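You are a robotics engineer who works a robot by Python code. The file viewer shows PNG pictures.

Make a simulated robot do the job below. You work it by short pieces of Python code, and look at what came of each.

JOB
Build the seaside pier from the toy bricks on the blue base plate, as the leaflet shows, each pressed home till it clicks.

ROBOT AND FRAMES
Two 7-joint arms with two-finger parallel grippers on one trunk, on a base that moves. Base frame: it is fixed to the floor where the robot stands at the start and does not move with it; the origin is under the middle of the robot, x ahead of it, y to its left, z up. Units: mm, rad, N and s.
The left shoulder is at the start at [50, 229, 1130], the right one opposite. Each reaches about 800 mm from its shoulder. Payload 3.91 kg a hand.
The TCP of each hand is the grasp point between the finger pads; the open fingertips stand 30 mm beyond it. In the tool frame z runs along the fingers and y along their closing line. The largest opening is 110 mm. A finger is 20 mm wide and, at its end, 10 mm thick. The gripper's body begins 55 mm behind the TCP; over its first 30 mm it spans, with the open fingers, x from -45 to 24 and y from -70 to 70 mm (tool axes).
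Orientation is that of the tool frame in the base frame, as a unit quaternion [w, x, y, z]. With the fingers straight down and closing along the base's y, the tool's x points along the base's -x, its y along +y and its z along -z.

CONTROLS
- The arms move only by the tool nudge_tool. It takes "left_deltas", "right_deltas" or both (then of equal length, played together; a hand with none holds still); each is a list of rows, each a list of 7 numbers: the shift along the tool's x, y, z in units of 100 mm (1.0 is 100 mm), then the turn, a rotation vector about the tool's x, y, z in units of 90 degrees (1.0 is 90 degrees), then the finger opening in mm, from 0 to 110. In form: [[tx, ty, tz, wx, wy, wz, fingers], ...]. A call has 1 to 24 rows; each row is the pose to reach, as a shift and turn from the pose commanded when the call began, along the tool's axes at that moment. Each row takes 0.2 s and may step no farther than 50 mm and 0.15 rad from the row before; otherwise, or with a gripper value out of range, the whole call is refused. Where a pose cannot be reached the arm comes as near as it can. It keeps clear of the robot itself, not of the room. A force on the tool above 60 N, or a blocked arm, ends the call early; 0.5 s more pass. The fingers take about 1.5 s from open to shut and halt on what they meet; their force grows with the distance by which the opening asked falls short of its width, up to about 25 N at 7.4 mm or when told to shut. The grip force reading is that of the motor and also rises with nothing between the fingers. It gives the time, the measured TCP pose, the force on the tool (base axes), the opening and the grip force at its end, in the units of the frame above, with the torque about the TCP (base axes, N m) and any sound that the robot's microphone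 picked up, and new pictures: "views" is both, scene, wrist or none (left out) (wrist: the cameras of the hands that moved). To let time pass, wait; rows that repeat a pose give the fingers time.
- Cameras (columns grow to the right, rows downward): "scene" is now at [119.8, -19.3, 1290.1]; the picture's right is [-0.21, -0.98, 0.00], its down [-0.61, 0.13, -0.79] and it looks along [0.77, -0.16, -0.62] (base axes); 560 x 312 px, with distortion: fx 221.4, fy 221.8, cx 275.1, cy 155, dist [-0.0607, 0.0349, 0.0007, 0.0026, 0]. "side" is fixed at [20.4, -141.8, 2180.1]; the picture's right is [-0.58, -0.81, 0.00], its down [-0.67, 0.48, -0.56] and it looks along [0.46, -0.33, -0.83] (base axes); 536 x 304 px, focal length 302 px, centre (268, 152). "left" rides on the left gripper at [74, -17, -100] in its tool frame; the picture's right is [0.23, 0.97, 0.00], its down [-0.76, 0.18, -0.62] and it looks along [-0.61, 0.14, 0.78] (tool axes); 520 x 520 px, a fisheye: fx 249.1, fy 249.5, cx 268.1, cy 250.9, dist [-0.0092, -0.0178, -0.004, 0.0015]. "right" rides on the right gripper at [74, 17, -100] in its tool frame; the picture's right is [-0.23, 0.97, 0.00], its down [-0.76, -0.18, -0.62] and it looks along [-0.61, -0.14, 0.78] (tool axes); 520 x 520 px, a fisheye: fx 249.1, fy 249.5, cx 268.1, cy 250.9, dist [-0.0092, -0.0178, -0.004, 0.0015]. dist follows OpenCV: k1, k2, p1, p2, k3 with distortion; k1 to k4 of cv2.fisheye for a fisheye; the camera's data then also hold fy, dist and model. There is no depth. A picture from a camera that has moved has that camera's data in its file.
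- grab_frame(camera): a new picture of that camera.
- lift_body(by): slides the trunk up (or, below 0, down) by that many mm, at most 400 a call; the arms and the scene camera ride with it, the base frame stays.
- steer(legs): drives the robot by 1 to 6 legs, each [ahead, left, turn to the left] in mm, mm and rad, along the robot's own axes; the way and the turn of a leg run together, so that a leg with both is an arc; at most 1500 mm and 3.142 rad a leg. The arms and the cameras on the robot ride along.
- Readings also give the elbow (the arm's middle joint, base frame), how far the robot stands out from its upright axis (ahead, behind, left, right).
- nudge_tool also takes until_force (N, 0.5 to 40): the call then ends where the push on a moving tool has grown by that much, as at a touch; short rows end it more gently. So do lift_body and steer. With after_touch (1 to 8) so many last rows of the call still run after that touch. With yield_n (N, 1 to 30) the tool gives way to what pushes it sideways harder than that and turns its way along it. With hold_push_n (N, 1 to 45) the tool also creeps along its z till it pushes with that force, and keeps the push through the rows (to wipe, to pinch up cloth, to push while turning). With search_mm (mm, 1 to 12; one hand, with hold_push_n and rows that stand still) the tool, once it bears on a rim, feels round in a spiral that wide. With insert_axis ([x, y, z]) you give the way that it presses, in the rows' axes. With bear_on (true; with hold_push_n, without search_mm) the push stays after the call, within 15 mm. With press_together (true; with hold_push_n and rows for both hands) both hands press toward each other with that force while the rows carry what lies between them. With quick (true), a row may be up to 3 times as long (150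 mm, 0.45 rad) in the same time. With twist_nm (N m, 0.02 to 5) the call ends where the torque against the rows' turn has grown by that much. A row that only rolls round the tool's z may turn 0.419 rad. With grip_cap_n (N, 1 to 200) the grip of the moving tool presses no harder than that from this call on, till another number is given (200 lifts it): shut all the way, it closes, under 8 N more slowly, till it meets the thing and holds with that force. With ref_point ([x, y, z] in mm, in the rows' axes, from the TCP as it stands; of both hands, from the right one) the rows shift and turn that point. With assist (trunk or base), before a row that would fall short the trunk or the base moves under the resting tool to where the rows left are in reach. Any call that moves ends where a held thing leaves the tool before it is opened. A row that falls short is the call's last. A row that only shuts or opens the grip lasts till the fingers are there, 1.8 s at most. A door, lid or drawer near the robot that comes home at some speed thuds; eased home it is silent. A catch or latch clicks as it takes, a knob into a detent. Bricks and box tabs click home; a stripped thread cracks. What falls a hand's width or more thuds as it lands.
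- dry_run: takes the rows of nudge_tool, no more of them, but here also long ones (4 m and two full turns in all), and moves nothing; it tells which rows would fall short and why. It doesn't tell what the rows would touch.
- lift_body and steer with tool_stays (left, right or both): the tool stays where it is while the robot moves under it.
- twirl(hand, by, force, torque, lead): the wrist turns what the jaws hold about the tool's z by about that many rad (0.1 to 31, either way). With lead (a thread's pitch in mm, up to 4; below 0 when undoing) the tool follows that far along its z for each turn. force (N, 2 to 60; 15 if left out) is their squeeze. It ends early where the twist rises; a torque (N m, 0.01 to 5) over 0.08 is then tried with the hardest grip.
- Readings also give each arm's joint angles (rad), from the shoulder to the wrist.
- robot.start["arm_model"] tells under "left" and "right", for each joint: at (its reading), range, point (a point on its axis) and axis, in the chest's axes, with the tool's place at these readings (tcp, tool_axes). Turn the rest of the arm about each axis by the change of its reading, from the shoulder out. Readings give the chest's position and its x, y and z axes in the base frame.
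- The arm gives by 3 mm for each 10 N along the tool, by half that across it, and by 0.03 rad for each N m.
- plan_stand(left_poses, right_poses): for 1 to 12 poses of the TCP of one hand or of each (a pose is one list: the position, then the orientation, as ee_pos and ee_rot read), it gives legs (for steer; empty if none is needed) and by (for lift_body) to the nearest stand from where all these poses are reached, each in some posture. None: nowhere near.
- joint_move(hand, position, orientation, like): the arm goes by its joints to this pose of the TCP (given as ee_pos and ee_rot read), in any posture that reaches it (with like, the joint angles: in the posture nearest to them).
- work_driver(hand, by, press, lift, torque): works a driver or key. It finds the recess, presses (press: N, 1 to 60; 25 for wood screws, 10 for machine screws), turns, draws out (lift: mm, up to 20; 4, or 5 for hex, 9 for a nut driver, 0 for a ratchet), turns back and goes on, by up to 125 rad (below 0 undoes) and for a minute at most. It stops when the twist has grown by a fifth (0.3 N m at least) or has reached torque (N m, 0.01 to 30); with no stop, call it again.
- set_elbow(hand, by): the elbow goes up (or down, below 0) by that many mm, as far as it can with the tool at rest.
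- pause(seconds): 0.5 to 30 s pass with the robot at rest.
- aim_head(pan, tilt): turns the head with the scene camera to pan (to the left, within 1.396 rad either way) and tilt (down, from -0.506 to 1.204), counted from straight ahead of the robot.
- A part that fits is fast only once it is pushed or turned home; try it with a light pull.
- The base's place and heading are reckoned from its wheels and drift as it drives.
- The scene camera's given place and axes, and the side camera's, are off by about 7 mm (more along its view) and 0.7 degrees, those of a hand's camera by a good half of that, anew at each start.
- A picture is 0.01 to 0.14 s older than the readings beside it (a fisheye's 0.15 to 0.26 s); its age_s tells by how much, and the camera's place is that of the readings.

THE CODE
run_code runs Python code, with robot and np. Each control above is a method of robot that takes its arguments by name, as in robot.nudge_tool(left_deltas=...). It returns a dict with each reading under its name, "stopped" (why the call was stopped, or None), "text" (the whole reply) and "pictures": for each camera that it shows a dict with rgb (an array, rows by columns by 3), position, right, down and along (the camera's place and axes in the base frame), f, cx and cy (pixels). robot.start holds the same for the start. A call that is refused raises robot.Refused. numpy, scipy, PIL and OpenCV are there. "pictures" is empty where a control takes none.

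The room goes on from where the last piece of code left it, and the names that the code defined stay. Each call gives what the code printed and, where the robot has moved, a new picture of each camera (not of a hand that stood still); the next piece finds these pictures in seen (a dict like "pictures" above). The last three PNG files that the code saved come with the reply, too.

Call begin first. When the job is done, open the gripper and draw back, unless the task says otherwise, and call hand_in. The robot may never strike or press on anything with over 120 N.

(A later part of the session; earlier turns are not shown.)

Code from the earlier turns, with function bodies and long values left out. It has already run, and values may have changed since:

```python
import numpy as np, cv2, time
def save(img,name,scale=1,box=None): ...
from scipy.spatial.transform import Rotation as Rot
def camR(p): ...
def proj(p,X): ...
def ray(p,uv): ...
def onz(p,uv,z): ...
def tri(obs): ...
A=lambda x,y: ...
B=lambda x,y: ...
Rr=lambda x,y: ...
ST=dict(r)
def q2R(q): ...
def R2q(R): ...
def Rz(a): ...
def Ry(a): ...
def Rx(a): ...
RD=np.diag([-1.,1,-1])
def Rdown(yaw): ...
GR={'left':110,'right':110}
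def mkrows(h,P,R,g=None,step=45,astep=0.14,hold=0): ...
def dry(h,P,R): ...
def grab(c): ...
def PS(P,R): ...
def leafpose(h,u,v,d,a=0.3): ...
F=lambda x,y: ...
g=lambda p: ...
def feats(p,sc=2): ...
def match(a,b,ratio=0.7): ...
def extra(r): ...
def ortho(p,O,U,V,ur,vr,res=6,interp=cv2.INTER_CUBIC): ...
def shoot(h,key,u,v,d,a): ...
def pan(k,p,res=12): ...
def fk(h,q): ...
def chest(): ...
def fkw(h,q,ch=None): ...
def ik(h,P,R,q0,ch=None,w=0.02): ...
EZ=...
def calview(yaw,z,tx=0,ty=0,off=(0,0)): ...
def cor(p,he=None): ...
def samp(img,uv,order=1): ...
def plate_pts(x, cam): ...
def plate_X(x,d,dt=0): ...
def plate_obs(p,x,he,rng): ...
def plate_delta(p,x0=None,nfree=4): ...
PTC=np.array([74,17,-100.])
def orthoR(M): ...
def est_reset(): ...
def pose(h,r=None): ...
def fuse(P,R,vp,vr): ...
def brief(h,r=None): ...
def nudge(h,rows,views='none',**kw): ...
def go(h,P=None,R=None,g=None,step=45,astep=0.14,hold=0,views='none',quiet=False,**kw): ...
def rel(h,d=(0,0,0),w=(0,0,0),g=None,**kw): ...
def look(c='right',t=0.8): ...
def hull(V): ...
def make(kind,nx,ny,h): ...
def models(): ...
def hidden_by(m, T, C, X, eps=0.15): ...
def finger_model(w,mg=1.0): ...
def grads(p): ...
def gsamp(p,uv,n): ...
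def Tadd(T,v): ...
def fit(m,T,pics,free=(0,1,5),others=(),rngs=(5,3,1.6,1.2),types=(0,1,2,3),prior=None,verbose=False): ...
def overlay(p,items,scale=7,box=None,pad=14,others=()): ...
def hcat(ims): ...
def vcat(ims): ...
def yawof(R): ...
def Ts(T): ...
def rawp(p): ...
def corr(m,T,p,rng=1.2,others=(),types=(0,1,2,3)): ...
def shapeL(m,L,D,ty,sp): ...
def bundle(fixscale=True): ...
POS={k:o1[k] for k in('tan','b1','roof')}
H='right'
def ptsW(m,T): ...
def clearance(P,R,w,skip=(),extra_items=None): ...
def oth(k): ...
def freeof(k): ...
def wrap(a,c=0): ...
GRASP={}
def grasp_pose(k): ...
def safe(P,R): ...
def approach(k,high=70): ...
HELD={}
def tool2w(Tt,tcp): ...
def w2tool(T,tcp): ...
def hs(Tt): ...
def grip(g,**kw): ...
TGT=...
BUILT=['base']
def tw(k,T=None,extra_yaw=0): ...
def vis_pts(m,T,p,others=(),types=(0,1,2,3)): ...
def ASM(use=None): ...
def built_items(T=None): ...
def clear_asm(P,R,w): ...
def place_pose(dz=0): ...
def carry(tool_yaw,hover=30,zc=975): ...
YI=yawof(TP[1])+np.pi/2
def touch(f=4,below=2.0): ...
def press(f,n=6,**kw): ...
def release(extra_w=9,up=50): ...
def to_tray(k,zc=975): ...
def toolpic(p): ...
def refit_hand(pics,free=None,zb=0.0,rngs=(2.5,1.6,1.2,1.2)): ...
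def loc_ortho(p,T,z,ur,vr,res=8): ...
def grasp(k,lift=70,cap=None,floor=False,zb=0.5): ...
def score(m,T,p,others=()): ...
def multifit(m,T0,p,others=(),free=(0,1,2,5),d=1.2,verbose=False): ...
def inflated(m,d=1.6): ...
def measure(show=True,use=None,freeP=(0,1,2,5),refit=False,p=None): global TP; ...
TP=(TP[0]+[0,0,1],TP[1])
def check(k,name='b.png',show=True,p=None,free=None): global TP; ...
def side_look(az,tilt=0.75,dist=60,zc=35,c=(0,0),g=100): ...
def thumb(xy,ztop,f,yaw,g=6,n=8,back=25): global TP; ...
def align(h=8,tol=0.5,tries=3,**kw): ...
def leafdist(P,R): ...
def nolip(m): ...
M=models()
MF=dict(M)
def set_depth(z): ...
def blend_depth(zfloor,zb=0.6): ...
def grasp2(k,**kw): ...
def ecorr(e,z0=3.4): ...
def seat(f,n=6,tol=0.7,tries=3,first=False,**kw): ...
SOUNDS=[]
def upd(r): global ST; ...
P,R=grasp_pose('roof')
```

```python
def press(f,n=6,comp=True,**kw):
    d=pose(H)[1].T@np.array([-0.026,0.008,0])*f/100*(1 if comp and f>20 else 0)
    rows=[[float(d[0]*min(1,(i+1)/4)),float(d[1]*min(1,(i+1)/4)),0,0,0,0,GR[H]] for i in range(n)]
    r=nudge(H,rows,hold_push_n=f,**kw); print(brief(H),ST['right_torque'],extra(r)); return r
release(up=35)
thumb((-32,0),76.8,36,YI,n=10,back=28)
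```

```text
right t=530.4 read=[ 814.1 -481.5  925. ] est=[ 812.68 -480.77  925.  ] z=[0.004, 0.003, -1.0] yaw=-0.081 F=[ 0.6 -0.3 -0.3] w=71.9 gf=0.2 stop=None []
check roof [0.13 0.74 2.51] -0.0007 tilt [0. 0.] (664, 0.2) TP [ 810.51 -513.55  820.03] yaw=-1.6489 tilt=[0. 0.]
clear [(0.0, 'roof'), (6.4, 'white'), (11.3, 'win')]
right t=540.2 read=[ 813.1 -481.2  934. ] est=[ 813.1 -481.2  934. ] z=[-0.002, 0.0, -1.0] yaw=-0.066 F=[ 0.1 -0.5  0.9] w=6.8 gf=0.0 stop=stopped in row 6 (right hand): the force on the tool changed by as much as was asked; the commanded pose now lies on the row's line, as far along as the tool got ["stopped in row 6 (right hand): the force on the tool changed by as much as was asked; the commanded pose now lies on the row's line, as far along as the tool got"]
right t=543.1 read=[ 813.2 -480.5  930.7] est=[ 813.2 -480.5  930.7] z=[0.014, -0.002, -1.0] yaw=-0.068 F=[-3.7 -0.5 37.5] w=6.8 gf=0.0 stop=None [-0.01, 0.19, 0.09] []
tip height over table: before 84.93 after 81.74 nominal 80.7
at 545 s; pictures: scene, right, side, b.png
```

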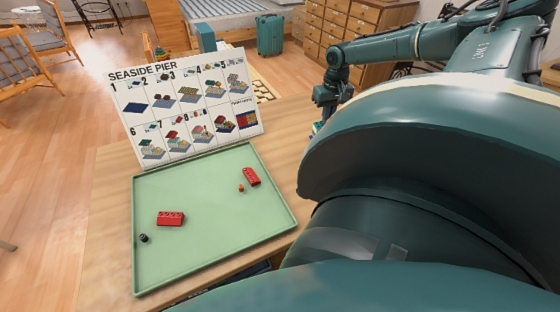

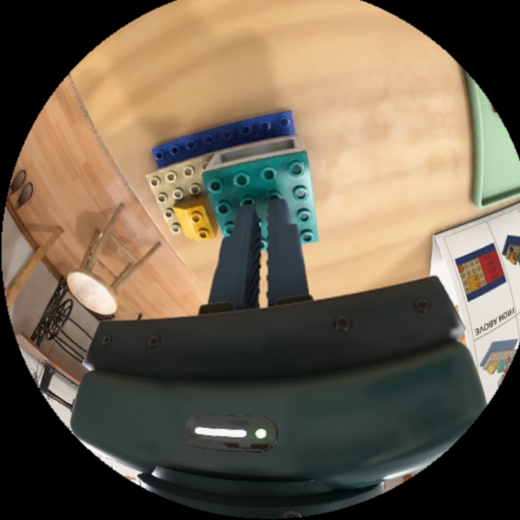

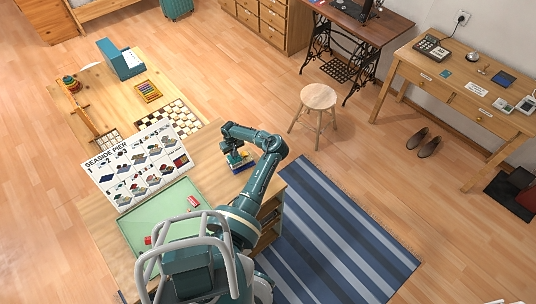

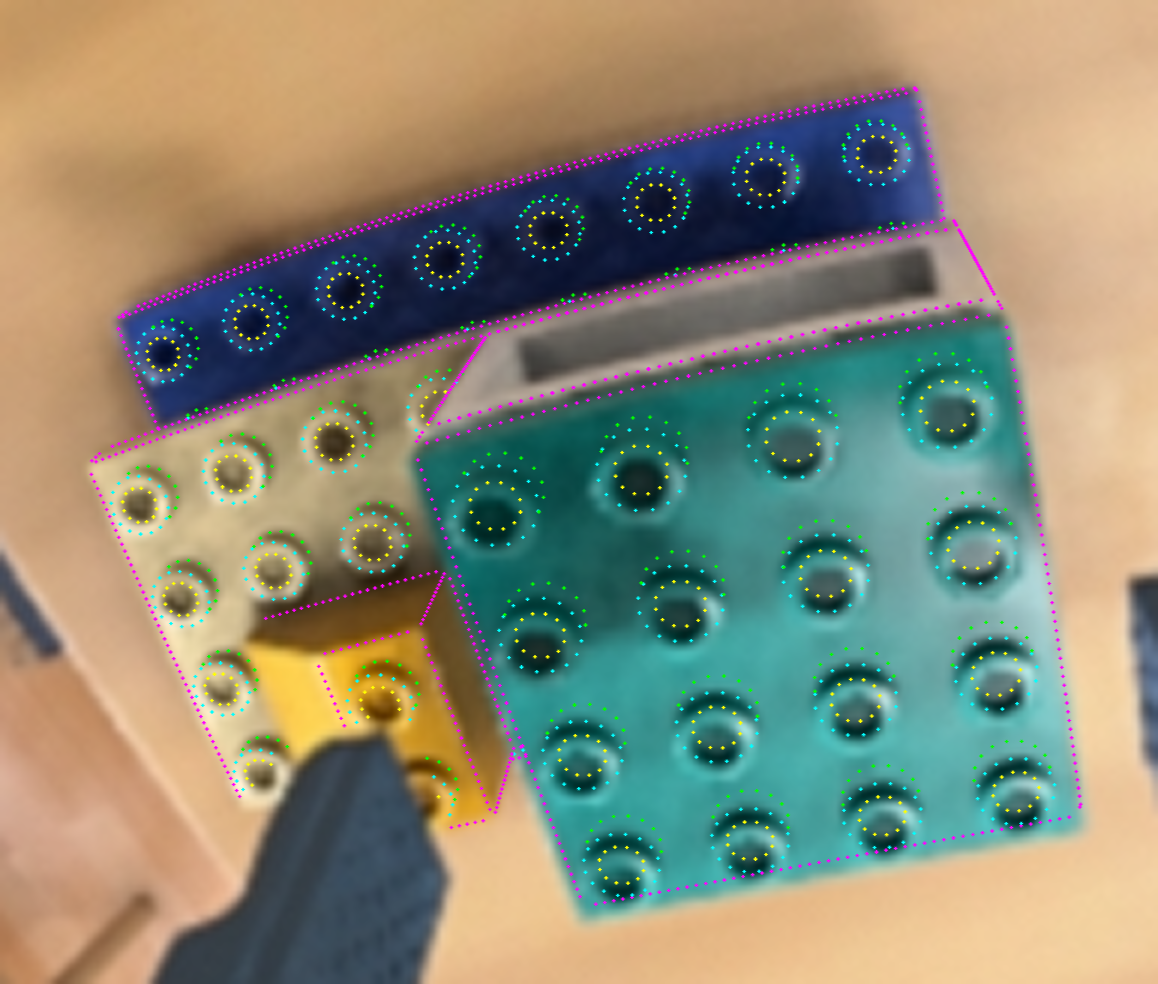

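```python
print(SOUNDS)
def face_view(p,side,res=9,zr=(-3,105)):
    O=TP[0]; X=TP[1][:,0]; Y=TP[1][:,1]
    if side=='front': return ortho(p,O-Y*32,X,EZ,(-72,72),zr,res)
    if side=='back': return ortho(p,O+Y*32,-X,EZ,(-72,72),zr,res)
    if side=='left': return ortho(p,O-X*64,-Y,EZ,(-55,55),zr,res)
    if side=='right': return ortho(p,O,Y,EZ,(-55,55),zr,res)
def low_look(az,tilt,camd,camz,c=(0,0),g=110):
    R=Rz(az)@Ry(-tilt)@RD; C=TP[0]+TP[1]@np.array([c[0],c[1],0])-np.array([np.cos(az),np.sin(az),0])*camd+[0,0,camz]
    P=C-R@PTC
    p0,R0=pose(H); zc_=max(p0[2],TP[0][2]+max(TGT[k][0][2]+M[k]['h'] for k in BUILT)+75,P[2])
    go(H,[p0[0],p0[1],zc_],R0,g=g,quiet=True); cl=clear_asm(P,R,g); print('clear',cl,'leaf',leafdist(P,R))
    if cl[0][0]<15: raise RuntimeError('tight')
    safe([P[0],P[1],zc_],R); go(H,[P[0],P[1],zc_],R,quiet=True); safe(P,R); go(H,P,R,step=20,quiet=True); print(ST['right_elbow'],ST['right_joint angles'])
    return cor(look())
pf=low_look(YI,0.75,135,150,c=(-32,0)); check('roof',p=pf,free=range(6),show=False)
pr_=low_look(YI+np.pi/2,0.75,135,150,c=(-32,0)); check('roof',p=pr_,free=range(6),show=False)
save(face_view(pr_,'right'),'b.png'); save(pr_['rgb'][::-1,::-1],'c.png',6,(150,290,360,500))
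TP=multifit(ASM(),TP,pf); save(face_view(pf,'front'),'a.png')
```

```text
[]
clear [(21.2, 'roof'), (26.9, 'white'), (33.4, 'win')] leaf 154.08747812172462
[445.4, -565.7, 1267.8] [1.105, 2.077, -1.782, 1.941, 0.564, -0.387, 1.33]
check roof [-0.13  1.04 -0.23] -0.0044 tilt [ -6.3 -14. ] (641, 0.3) TP [ 810.4  -512.71  820.56] yaw=-1.6492 tilt=[0. 0.]
clear [(21.2, 'roof'), (26.8, 'win'), (47.5, 'white')] leaf 100.6964654687492
[574.6, -522.0, 1221.6] [0.044, 1.651, -0.841, 0.866, -0.192, 1.37, 1.03]
check roof [-0.17  0.14  0.45] -0.0004 tilt [ 6.2 -6.1] (735, 0.33) TP [ 810.71 -513.63  820.32] yaw=-1.6519 tilt=[0. 0.]
at 555 s; pictures: scene, right, side, b.png, c.png, a.png
```

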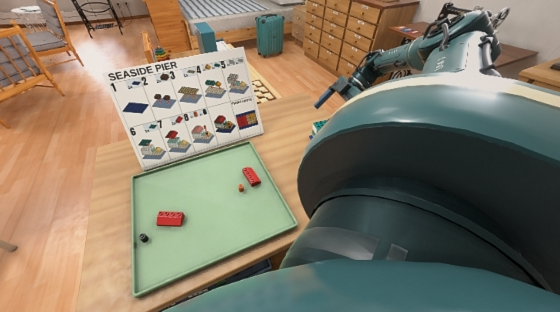

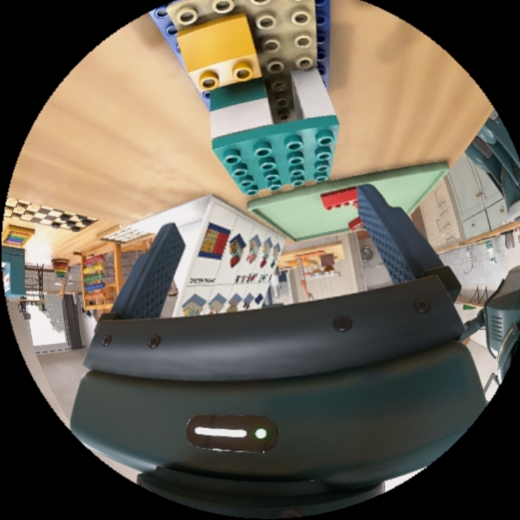

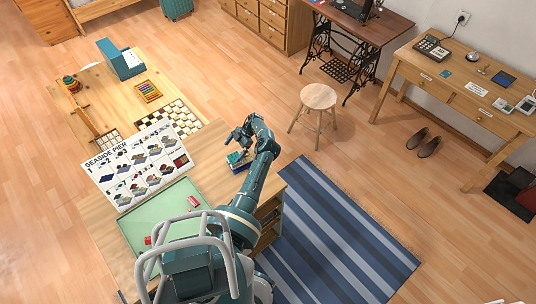

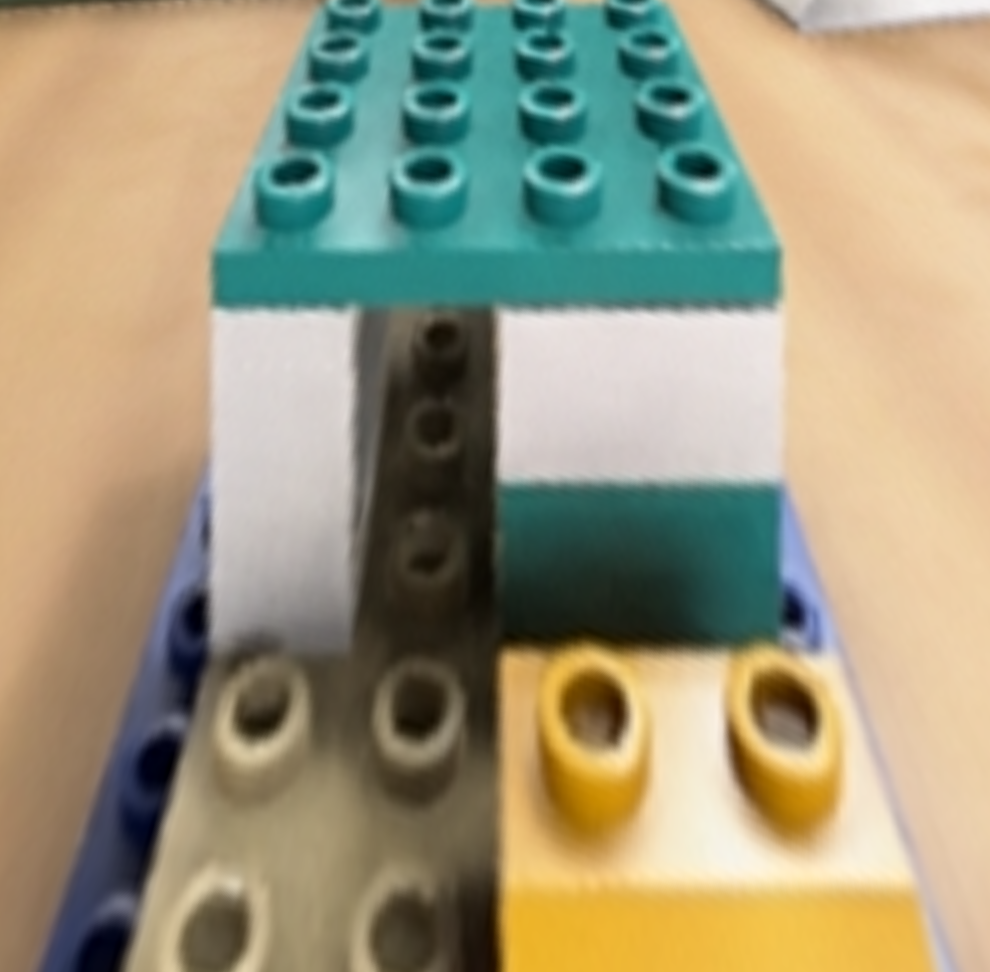

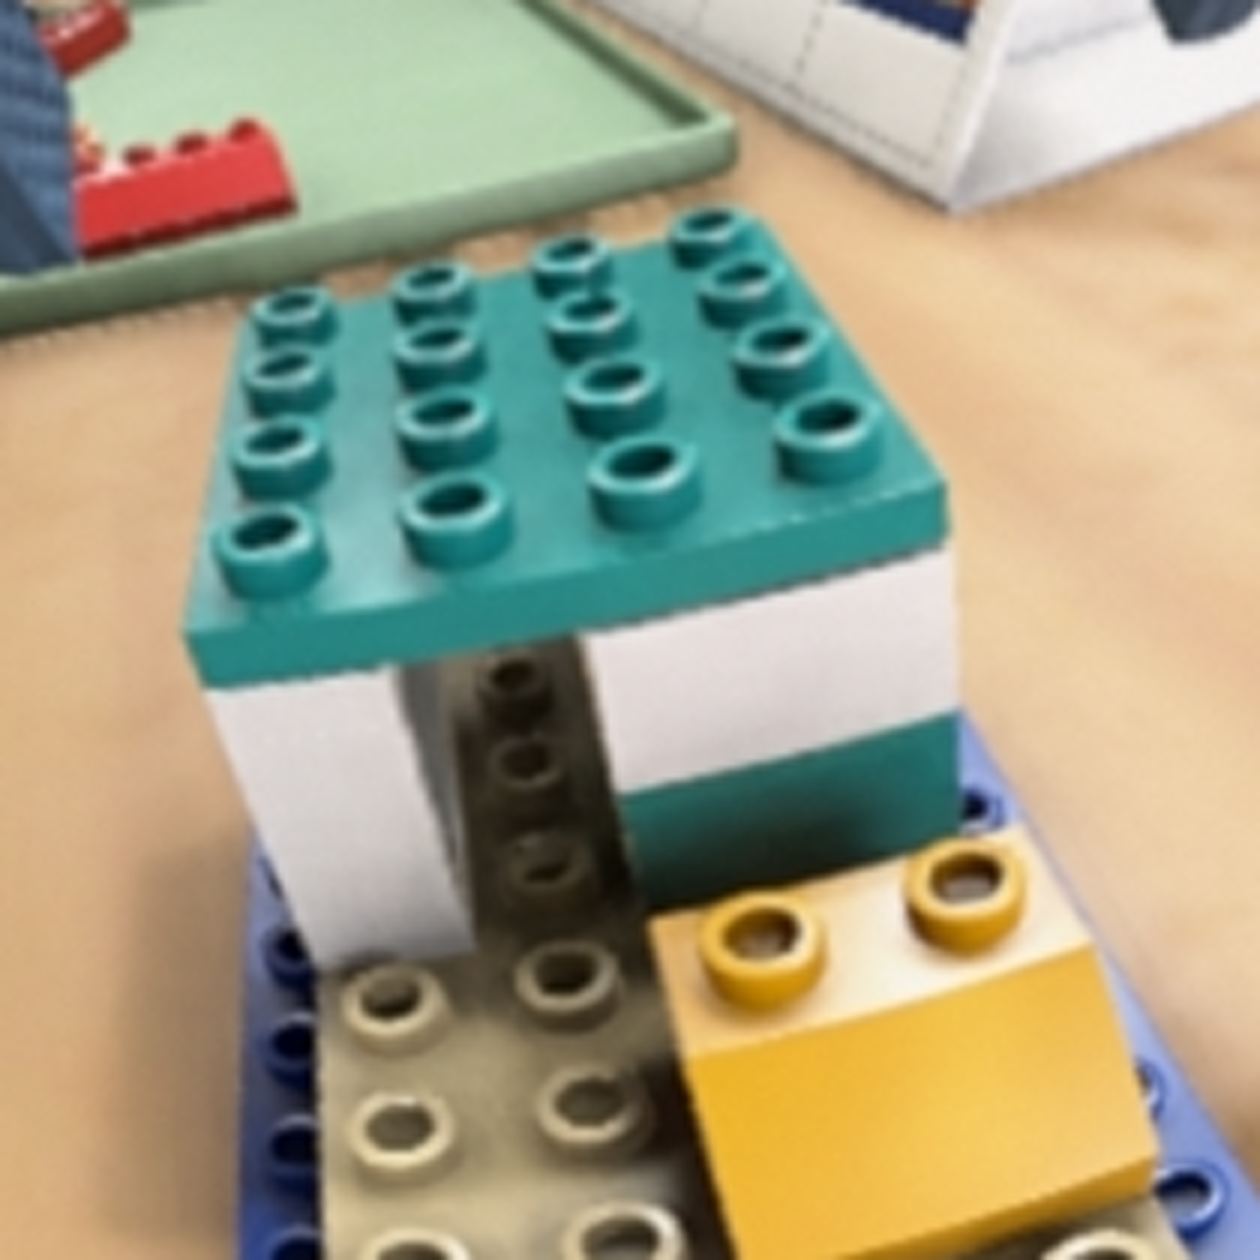

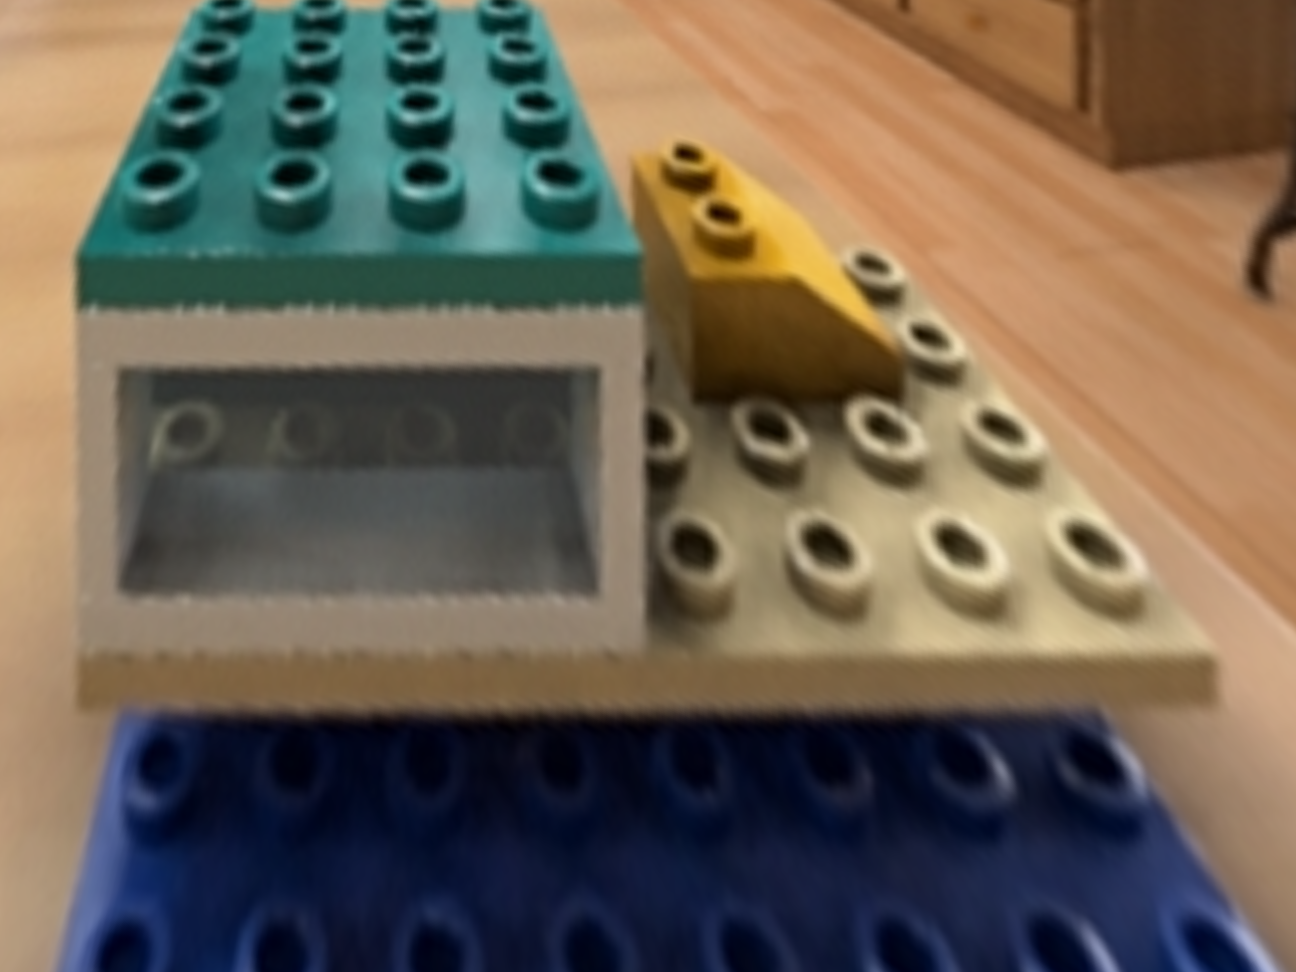

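```python
QH=[0.75,1.9,-1.0,1.75,1.7,-1.45,0.4]
def home():
    p0,R0=pose(H); go(H,[p0[0],p0[1],max(p0[2],1050)],R0,quiet=True)
    P=np.array([730,-520,1070.]); go(H,P,R0,quiet=True)
    r=upd(robot.joint_move(hand=H,position=[float(v) for v in P],orientation=R2q(Rdown(0)),like=QH)); est_reset(); look(); print(brief(H),extra(r),ST['right_joint angles'])
home()
go(H,[812,-481,985],Rdown(YI))
thumb((-32,4),76.8,45,YI,n=12,back=25)
```

```text
right t=561.9 read=[ 729.6 -520.2 1070.6] est=[ 729.46 -520.6  1070.79] z=[-0.0, 0.004, -1.0] yaw=-0.001 F=[-0.1 -0.4  0.7] w=110.2 gf=0.0 stop=None [] [0.859, 2.185, -1.152, 1.74, 1.934, -1.328, 0.178]
right t=563.0 read=[ 812.5 -480.9  983.7] est=[ 812. -481.  985.] z=[0.0, 0.0, -1.0] yaw=-0.065 F=[-0.5  0.2  0.2] w=110.2 gf=0.0 stop=None []
clear [(0.0, 'roof'), (6.4, 'white'), (14.4, 'win')]
right t=569.3 read=[ 818.1 -481.4  931.6] est=[ 818.1 -481.4  931.6] z=[0.002, -0.004, -1.0] yaw=-0.064 F=[-0.3  0.  -0.6] w=5.3 gf=0.0 stop=stopped in row 10 (right hand): the force on the tool changed by as much as was asked; the commanded pose now lies on the row's line, as far along as the tool got ["stopped in row 10 (right hand): the force on the tool changed by as much as was asked; the commanded pose now lies on the row's line, as far along as the tool got"]
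>>> 572.7 heard: click
right t=572.7 read=[ 818.1 -480.9  930.1] est=[ 818.1 -480.9  930.1] z=[0.014, -0.002, -1.0] yaw=-0.066 F=[-2.6 -0.3 43.5] w=5.3 gf=0.0 stop=None [0.03, 0.43, 0.08] ['heard: click']
tip height over table: before 82.15 after 81.61 nominal 80.7
at 575 s; pictures: scene, right, side
```

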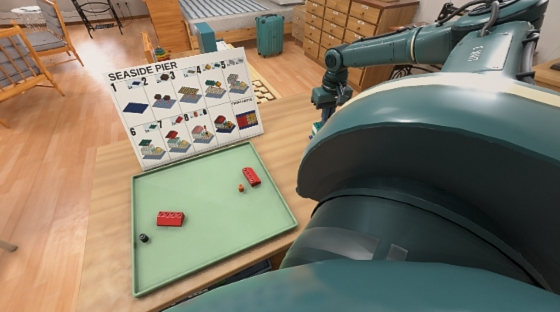

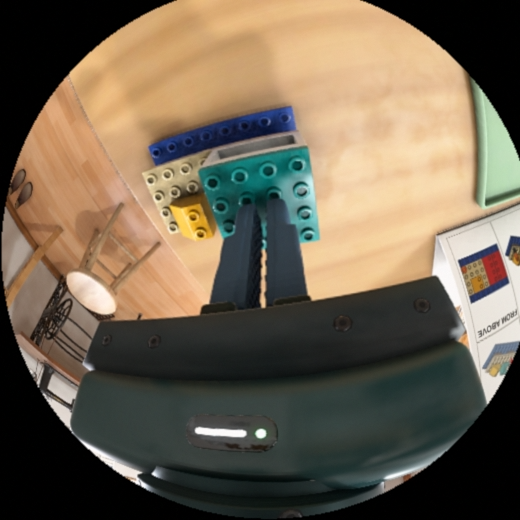

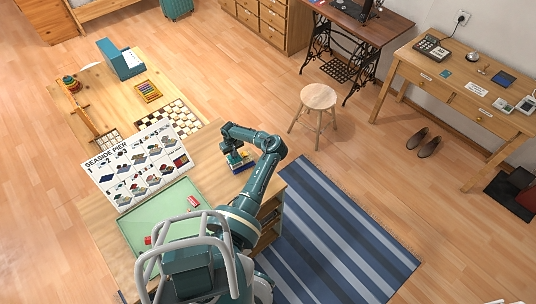

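```python
thumb((-32,-16),76.8,22,YI,n=8,back=22); thumb((-32,15),76.8,30,YI,n=8,back=25); print(SOUNDS)
go(H,g=76,hold=5); rel(H,(0,0,15)); p=check('roof')
```

```text
clear [(0.0, 'roof'), (6.4, 'win'), (11.2, 'white')]
right t=581.7 read=[ 797.3 -480.5  932. ] est=[ 797.3 -480.5  932. ] z=[-0.004, -0.002, -1.0] yaw=-0.064 F=[-0.5 -0.2  1.2] w=5.3 gf=0.1 stop=stopped in row 11 (right hand): the force on the tool changed by as much as was asked; the commanded pose now lies on the row's line, as far along as the tool got ["stopped in row 11 (right hand): the force on the tool changed by as much as was asked; the commanded pose now lies on the row's line, as far along as the tool got"]
right t=584.3 read=[ 797.1 -480.4  931.8] est=[ 797.1 -480.4  931.8] z=[-0.0, -0.002, -1.0] yaw=-0.064 F=[-0.6 -0.6 20.7] w=5.3 gf=0.1 stop=None [0.04, 0.12, 0.1] []
tip height over table: before 81.66 after 81.5 nominal 80.7
clear [(0.0, 'roof'), (6.4, 'white'), (23.5, 'win')]
right t=592.9 read=[ 829.4 -480.3  931.9] est=[ 829.4 -480.3  931.9] z=[0.004, -0.004, -1.0] yaw=-0.066 F=[ 0.5 -0.6  0. ] w=5.3 gf=0.0 stop=stopped in row 9 (right hand): the force on the tool changed by as much as was asked; the commanded pose now lies on the row's line, as far along as the tool got ["stopped in row 9 (right hand): the force on the tool changed by as much as was asked; the commanded pose now lies on the row's line, as far along as the tool got"]
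right t=595.5 read=[ 829.5 -480.4  931.7] est=[ 829.5 -480.4  931.7] z=[0.006, -0.0, -1.0] yaw=-0.066 F=[-1.3 -0.7 29.4] w=5.3 gf=0.1 stop=None [-0.03, 0.28, 0.04] []
tip height over table: before 81.97 after 81.56 nominal 80.7
[(572.7, 'heard: click')]
right t=599.7 read=[ 827.5 -481.8  939.1] est=[ 827.4 -481.7  938.9] z=[-0.004, 0.0, -1.0] yaw=-0.064 F=[ 0.1 -0.3  1. ] w=75.4 gf=0.1 stop=None []
right t=600.3 read=[ 826.8 -481.3  955.4] est=[ 827.4 -481.7  953.9] z=[-0.004, 0.0, -1.0] yaw=-0.064 F=[ 0.9 -0.1  0.2] w=75.4 gf=0.1 stop=None []
check roof [-0.18  0.31 -0.22] -0.0032 tilt [0. 0.] (634, 0.2) TP [ 810.08 -512.63  819.83] yaw=-1.6435 tilt=[0. 0.]
at 601 s; pictures: scene, right, side, b.png
```

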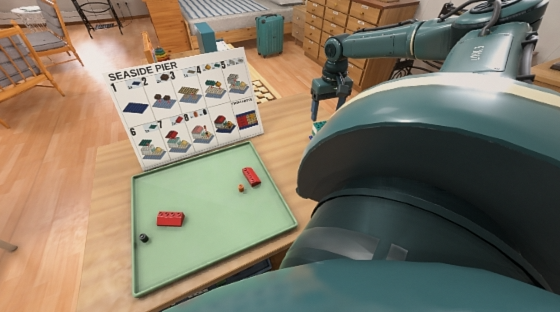

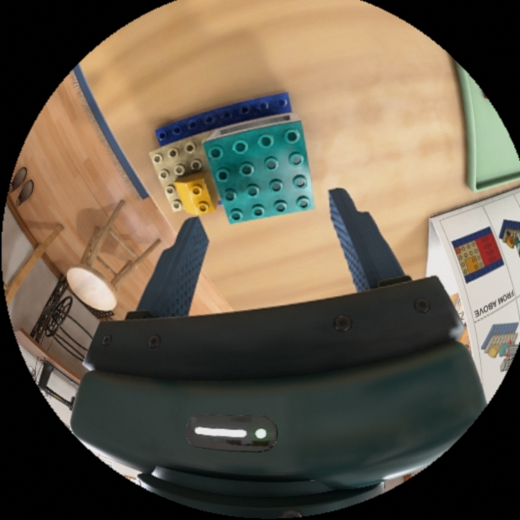

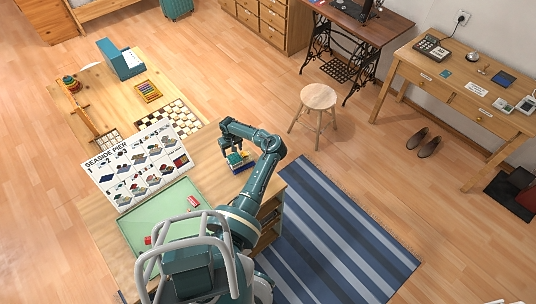

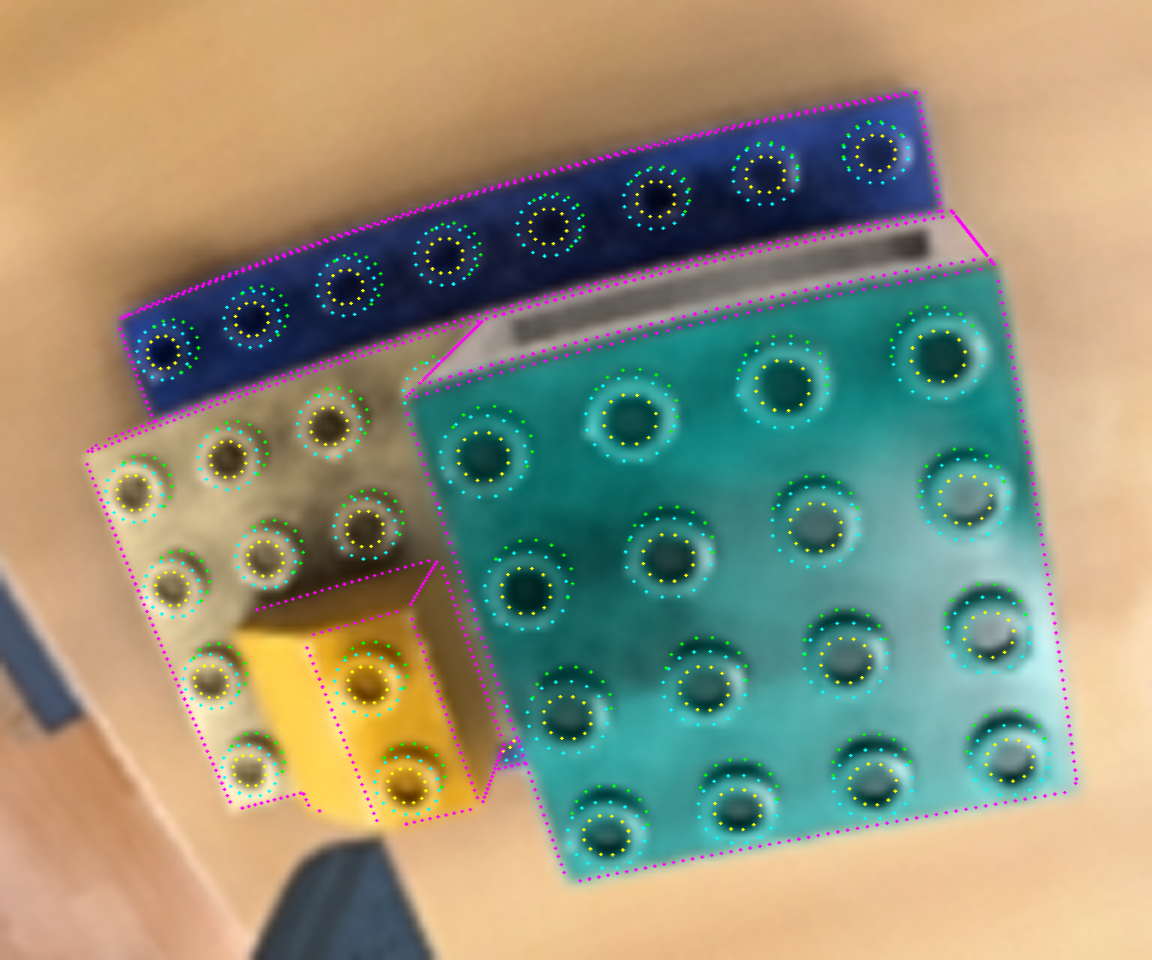

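```python
GRASP['r1']=dict(dyaw=0,tip=4.5,open=76,dx=-1)
P,R=grasp_pose('r1'); print(clearance(P,R,76,skip=('r1',)),leafdist(P,R))
to_tray('r1',zc=1000); approach('r1')
p=cor(look(t=0.5)); save(overlay(p,[(MF['r1'],POS['r1'])],8),'c.png')
```

```text
[(35.5, 'black'), (137.8, 'orange'), (171.8, 'r2')] 155.04464182697026
clearance [(35.5, 'black'), (137.8, 'orange'), (171.8, 'r2')]
[687.62  36.33 826.  ] yaw=2.7582 tilt=[0. 0.] (307, 0.26)
[687.54  36.12 826.  ] yaw=2.7605 tilt=[0. 0.] (632, 0.29) right t=611.1 read=[689.1  34.9 893.9] est=[688.31  35.02 895.12] z=[0.001, 0.001, -1.0] yaw=2.756 F=[0.2 0.1 0.5] w=75.4 gf=0.1 stop=None [1.028, 0.567, -1.237, 1.655, 1.121, -1.625, -1.176]
at 612 s; pictures: scene, right, side, a.png, c.png
```

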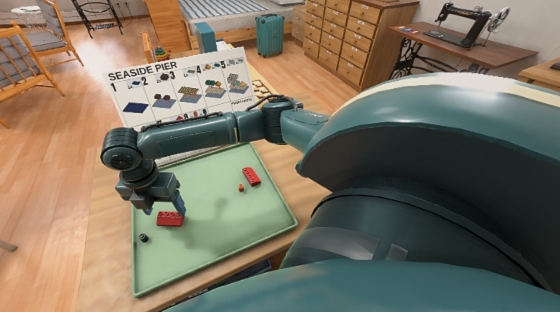

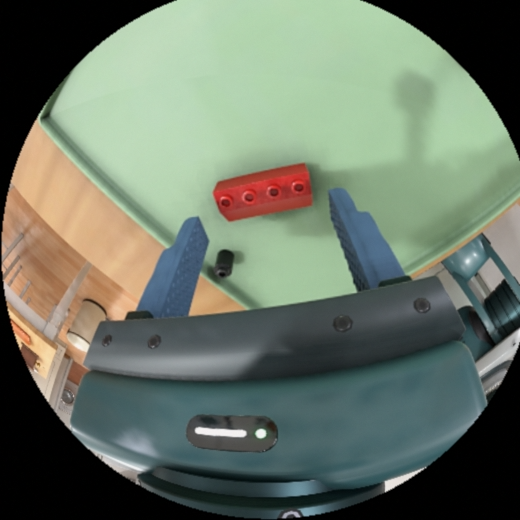

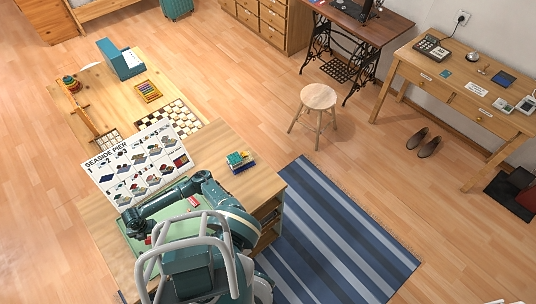

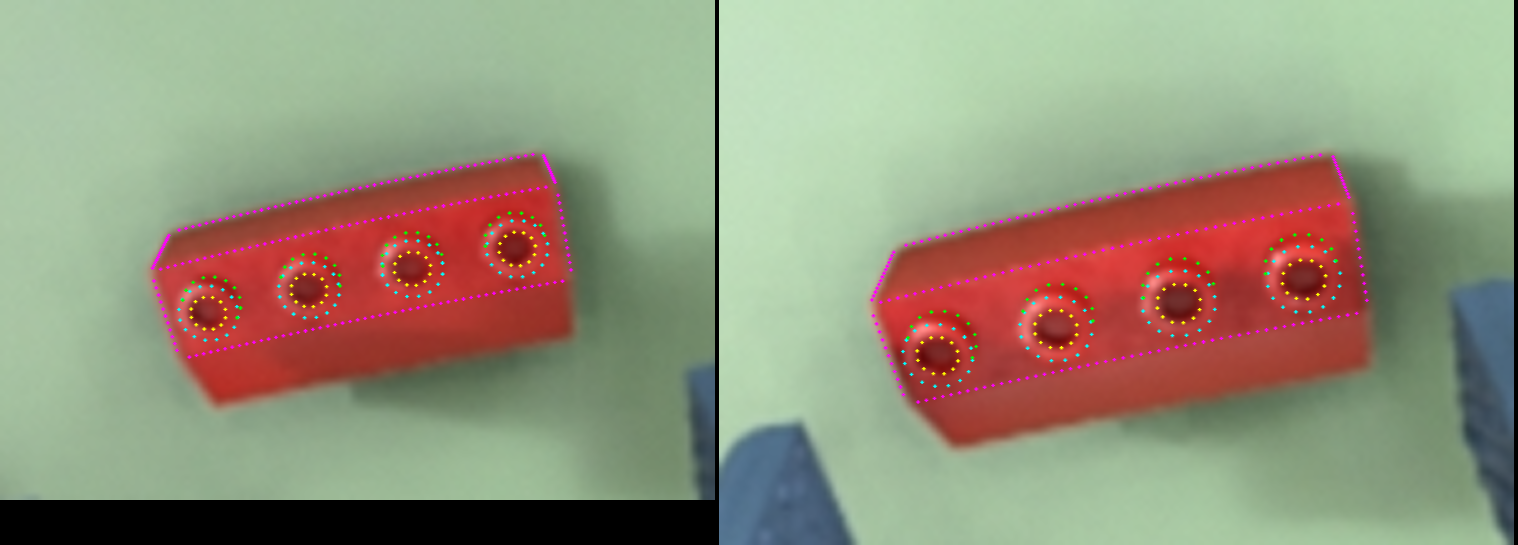

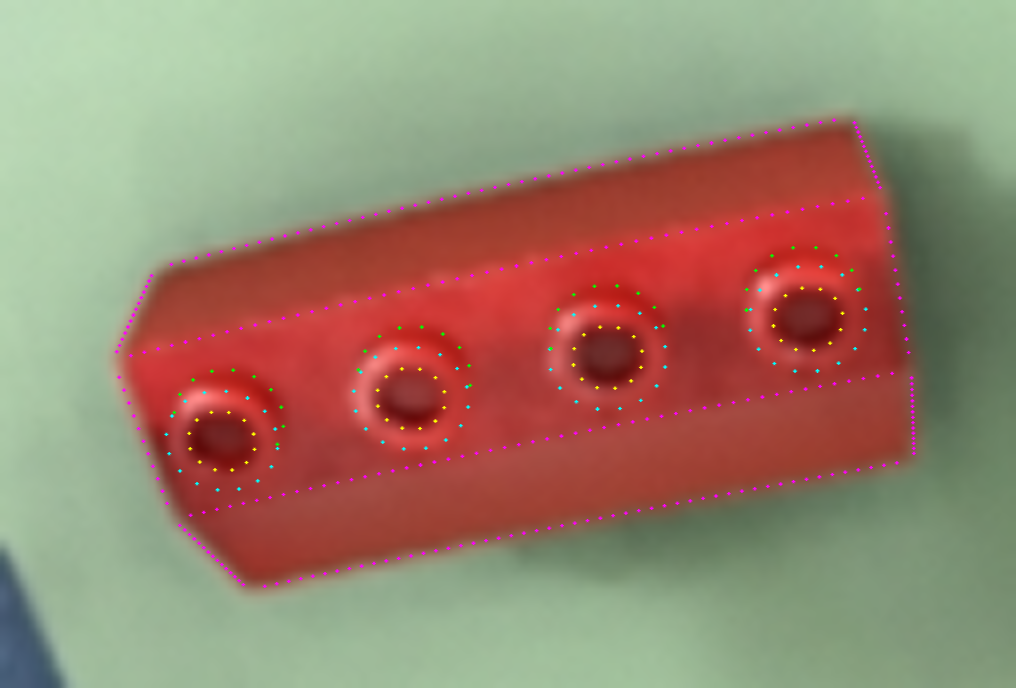

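```python
M['r1']=MF['r1']; M['r2']=MF['r2']; M['yel']=MF['yel']
if grasp('r1',zb=0.4):
    carry(YI+np.pi/2,hover=30,zc=1000); measure(show=False); refit_hand(HELD['pics'],zb=0.4,rngs=(1.6,1.2,1.2)); align(h=8.5,tries=2)
```

```text
right t=615.4 read=[689.3  35.6 860.4] est=[688.56  35.48 860.85] z=[0.001, 0.001, -1.0] yaw=2.762 F=[ 0.   0.2 -0.3] w=62.9 gf=25.0 stop=None []
inhand [-1.18  0.44 34.85] yaw=-0.0026 tilt=[-0.4 -0.8] (351, 0.31)
right t=618.0 read=[689.7  37.5 929.4] est=[688.45  35.95 930.72] z=[0.001, 0.001, -1.0] yaw=2.763 F=[ 0.6 -0.6 -0.7] w=62.9 gf=24.6 stop=None
inhand [-1.95 -0.02 36.15] yaw=-0.0014 tilt=[-8.4  3.7] (363, 0.19)
inhand [-1.56  0.14 35.68] yaw=0.0009 tilt=[-0.4 -0.8] (360, 0.2)
place [ 813.59 -466.32  932.31] 1.4971884905866872 clear [(3.7, 'roof'), (8.8, 'win'), (8.9, 'white')] [(7.0, 'roof'), (10.9, 'win'), (11.1, 'white')]
right t=623.6 read=[ 813.4 -465.6  961.3] est=[ 813.59 -466.32  962.31] z=[-0.0, 0.0, -1.0] yaw=1.497 F=[1. 0. 0.] w=62.9 gf=24.9 stop=None [0.913, 1.77, -1.246, 1.532, 1.705, -1.255, -1.154]
err(i,j,z) [-0.54 -1.25 30.09] yaw 0.0035 | TP [ 811.04 -513.16  819.66] yaw=-1.6478 tilt=[0. 0.] (1866, 0.21) | hand shift [0.08 0.03 0.  ] 0.0025 (360, 0.29)
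inhand [-1.44  0.16 35.53] yaw=0.0017 tilt=[-0.4 -0.8] (718, 0.23)
err(i,j,z) [-1.03  0.08  8.51] yaw 0.0031 | TP [ 810.2  -513.83  820.1 ] yaw=-1.6489 tilt=[0. 0.] (1761, 0.21) | hand shift [ 0.19  0.03 -0.  ] 0.0006 (356, 0.37)
err(i,j,z) [0.72 0.22 7.18] yaw -0.0057 | TP [ 810.25 -513.34  819.97] yaw=-1.6446 tilt=[0. 0.] (1777, 0.2) | hand shift [ 0.23  0.04 -0.  ] 0.0025 (357, 0.38)
at 628 s; pictures: scene, right, side, a.png
```

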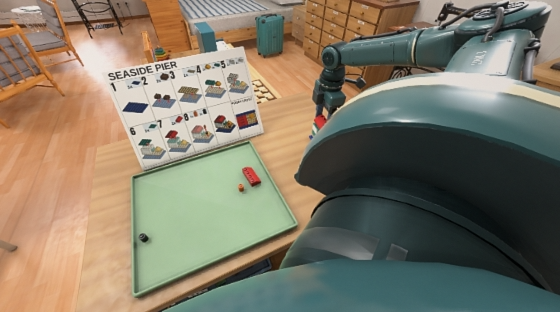

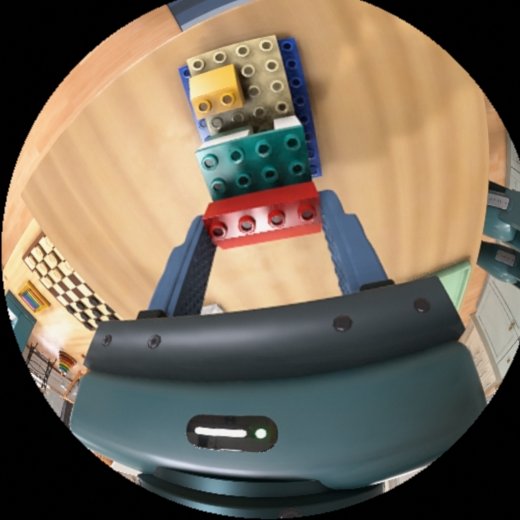

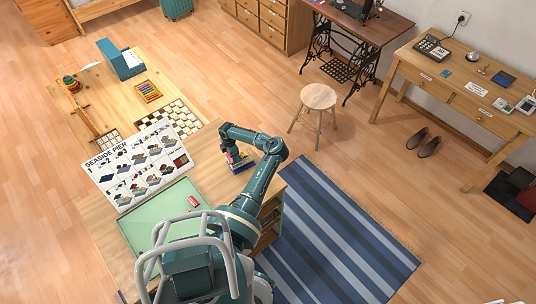

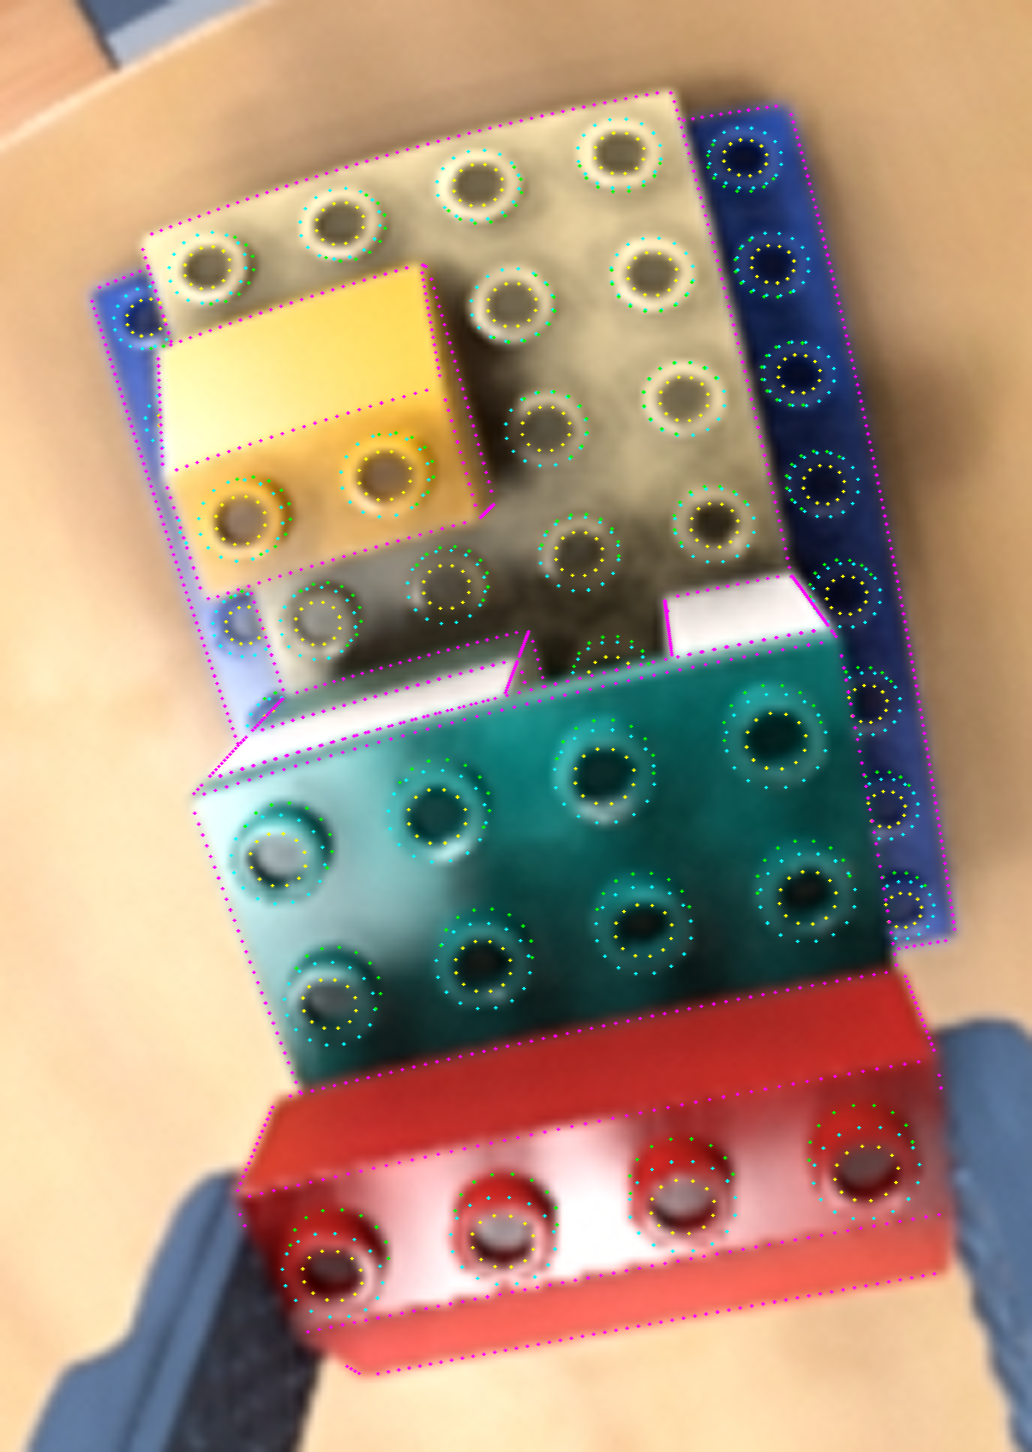

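```python
def touch(f=4,below=2.0,gain=0.6):
    P,R=place_pose(0); p0,R0=pose(H); dz=p0[2]-P[2]
    P=np.r_[p0[:2]+gain*(P[:2]-p0[:2]),P[2]]
    w=gain*Rot.from_matrix(R0.T@R).as_rotvec()/(np.pi/2); rows=[]
    for z in np.r_[np.arange(dz-2,-below,-1.0),-below]:
        rows.append([float(v) for v in list(R0.T@(P+[0,0,z]-p0)/100)+list(w)+[GR[H]]])
    r=nudge(H,rows[:24],until_force=f); print(brief(H)[:150]); return r
print(seat(23,n=8,first=True,tries=1))
```

```text
right t=629.1 read=[ 815.  -467.4  937. ] est=[ 815.  -467.4  937. ] z=[-0.001, 0.001, -1.0] yaw=1.490 F=[-0.3 -0.1 -0.7] w=62.9 gf=24.8 stop=stopped 
err(i,j,z) [0.35 0.37 4.22] yaw -0.0013 | TP [ 810.07 -513.65  820.39] yaw=-1.6472 tilt=[0. 0.] (1790, 0.2) | hand shift [ 0.23  0.02 -0.  ] -0.0001 (362, 0.36)
corrected [-0.13  0.48  3.4 ]
right t=631.7 read=[ 814.4 -466.7  932.4] est=[ 814.4 -466.7  932.4] z=[0.012, 0.005, -1.0] yaw=1.487 F=[-1.1 -1.7 22.7] w=62.9 gf=25.8 stop=None [0.0, 0.09, 0.12] []
err(i,j,z) [0.01 0.02 0.57] yaw 0.0021 | TP [ 810.19 -513.21  820.11] yaw=-1.6522 tilt=[0. 0.] (1792, 0.2) | hand shift [ 0.25  0.02 -0.  ] 0.0006 (362, 0.39)
False
at 633 s; pictures: scene, right, side, a.png
```

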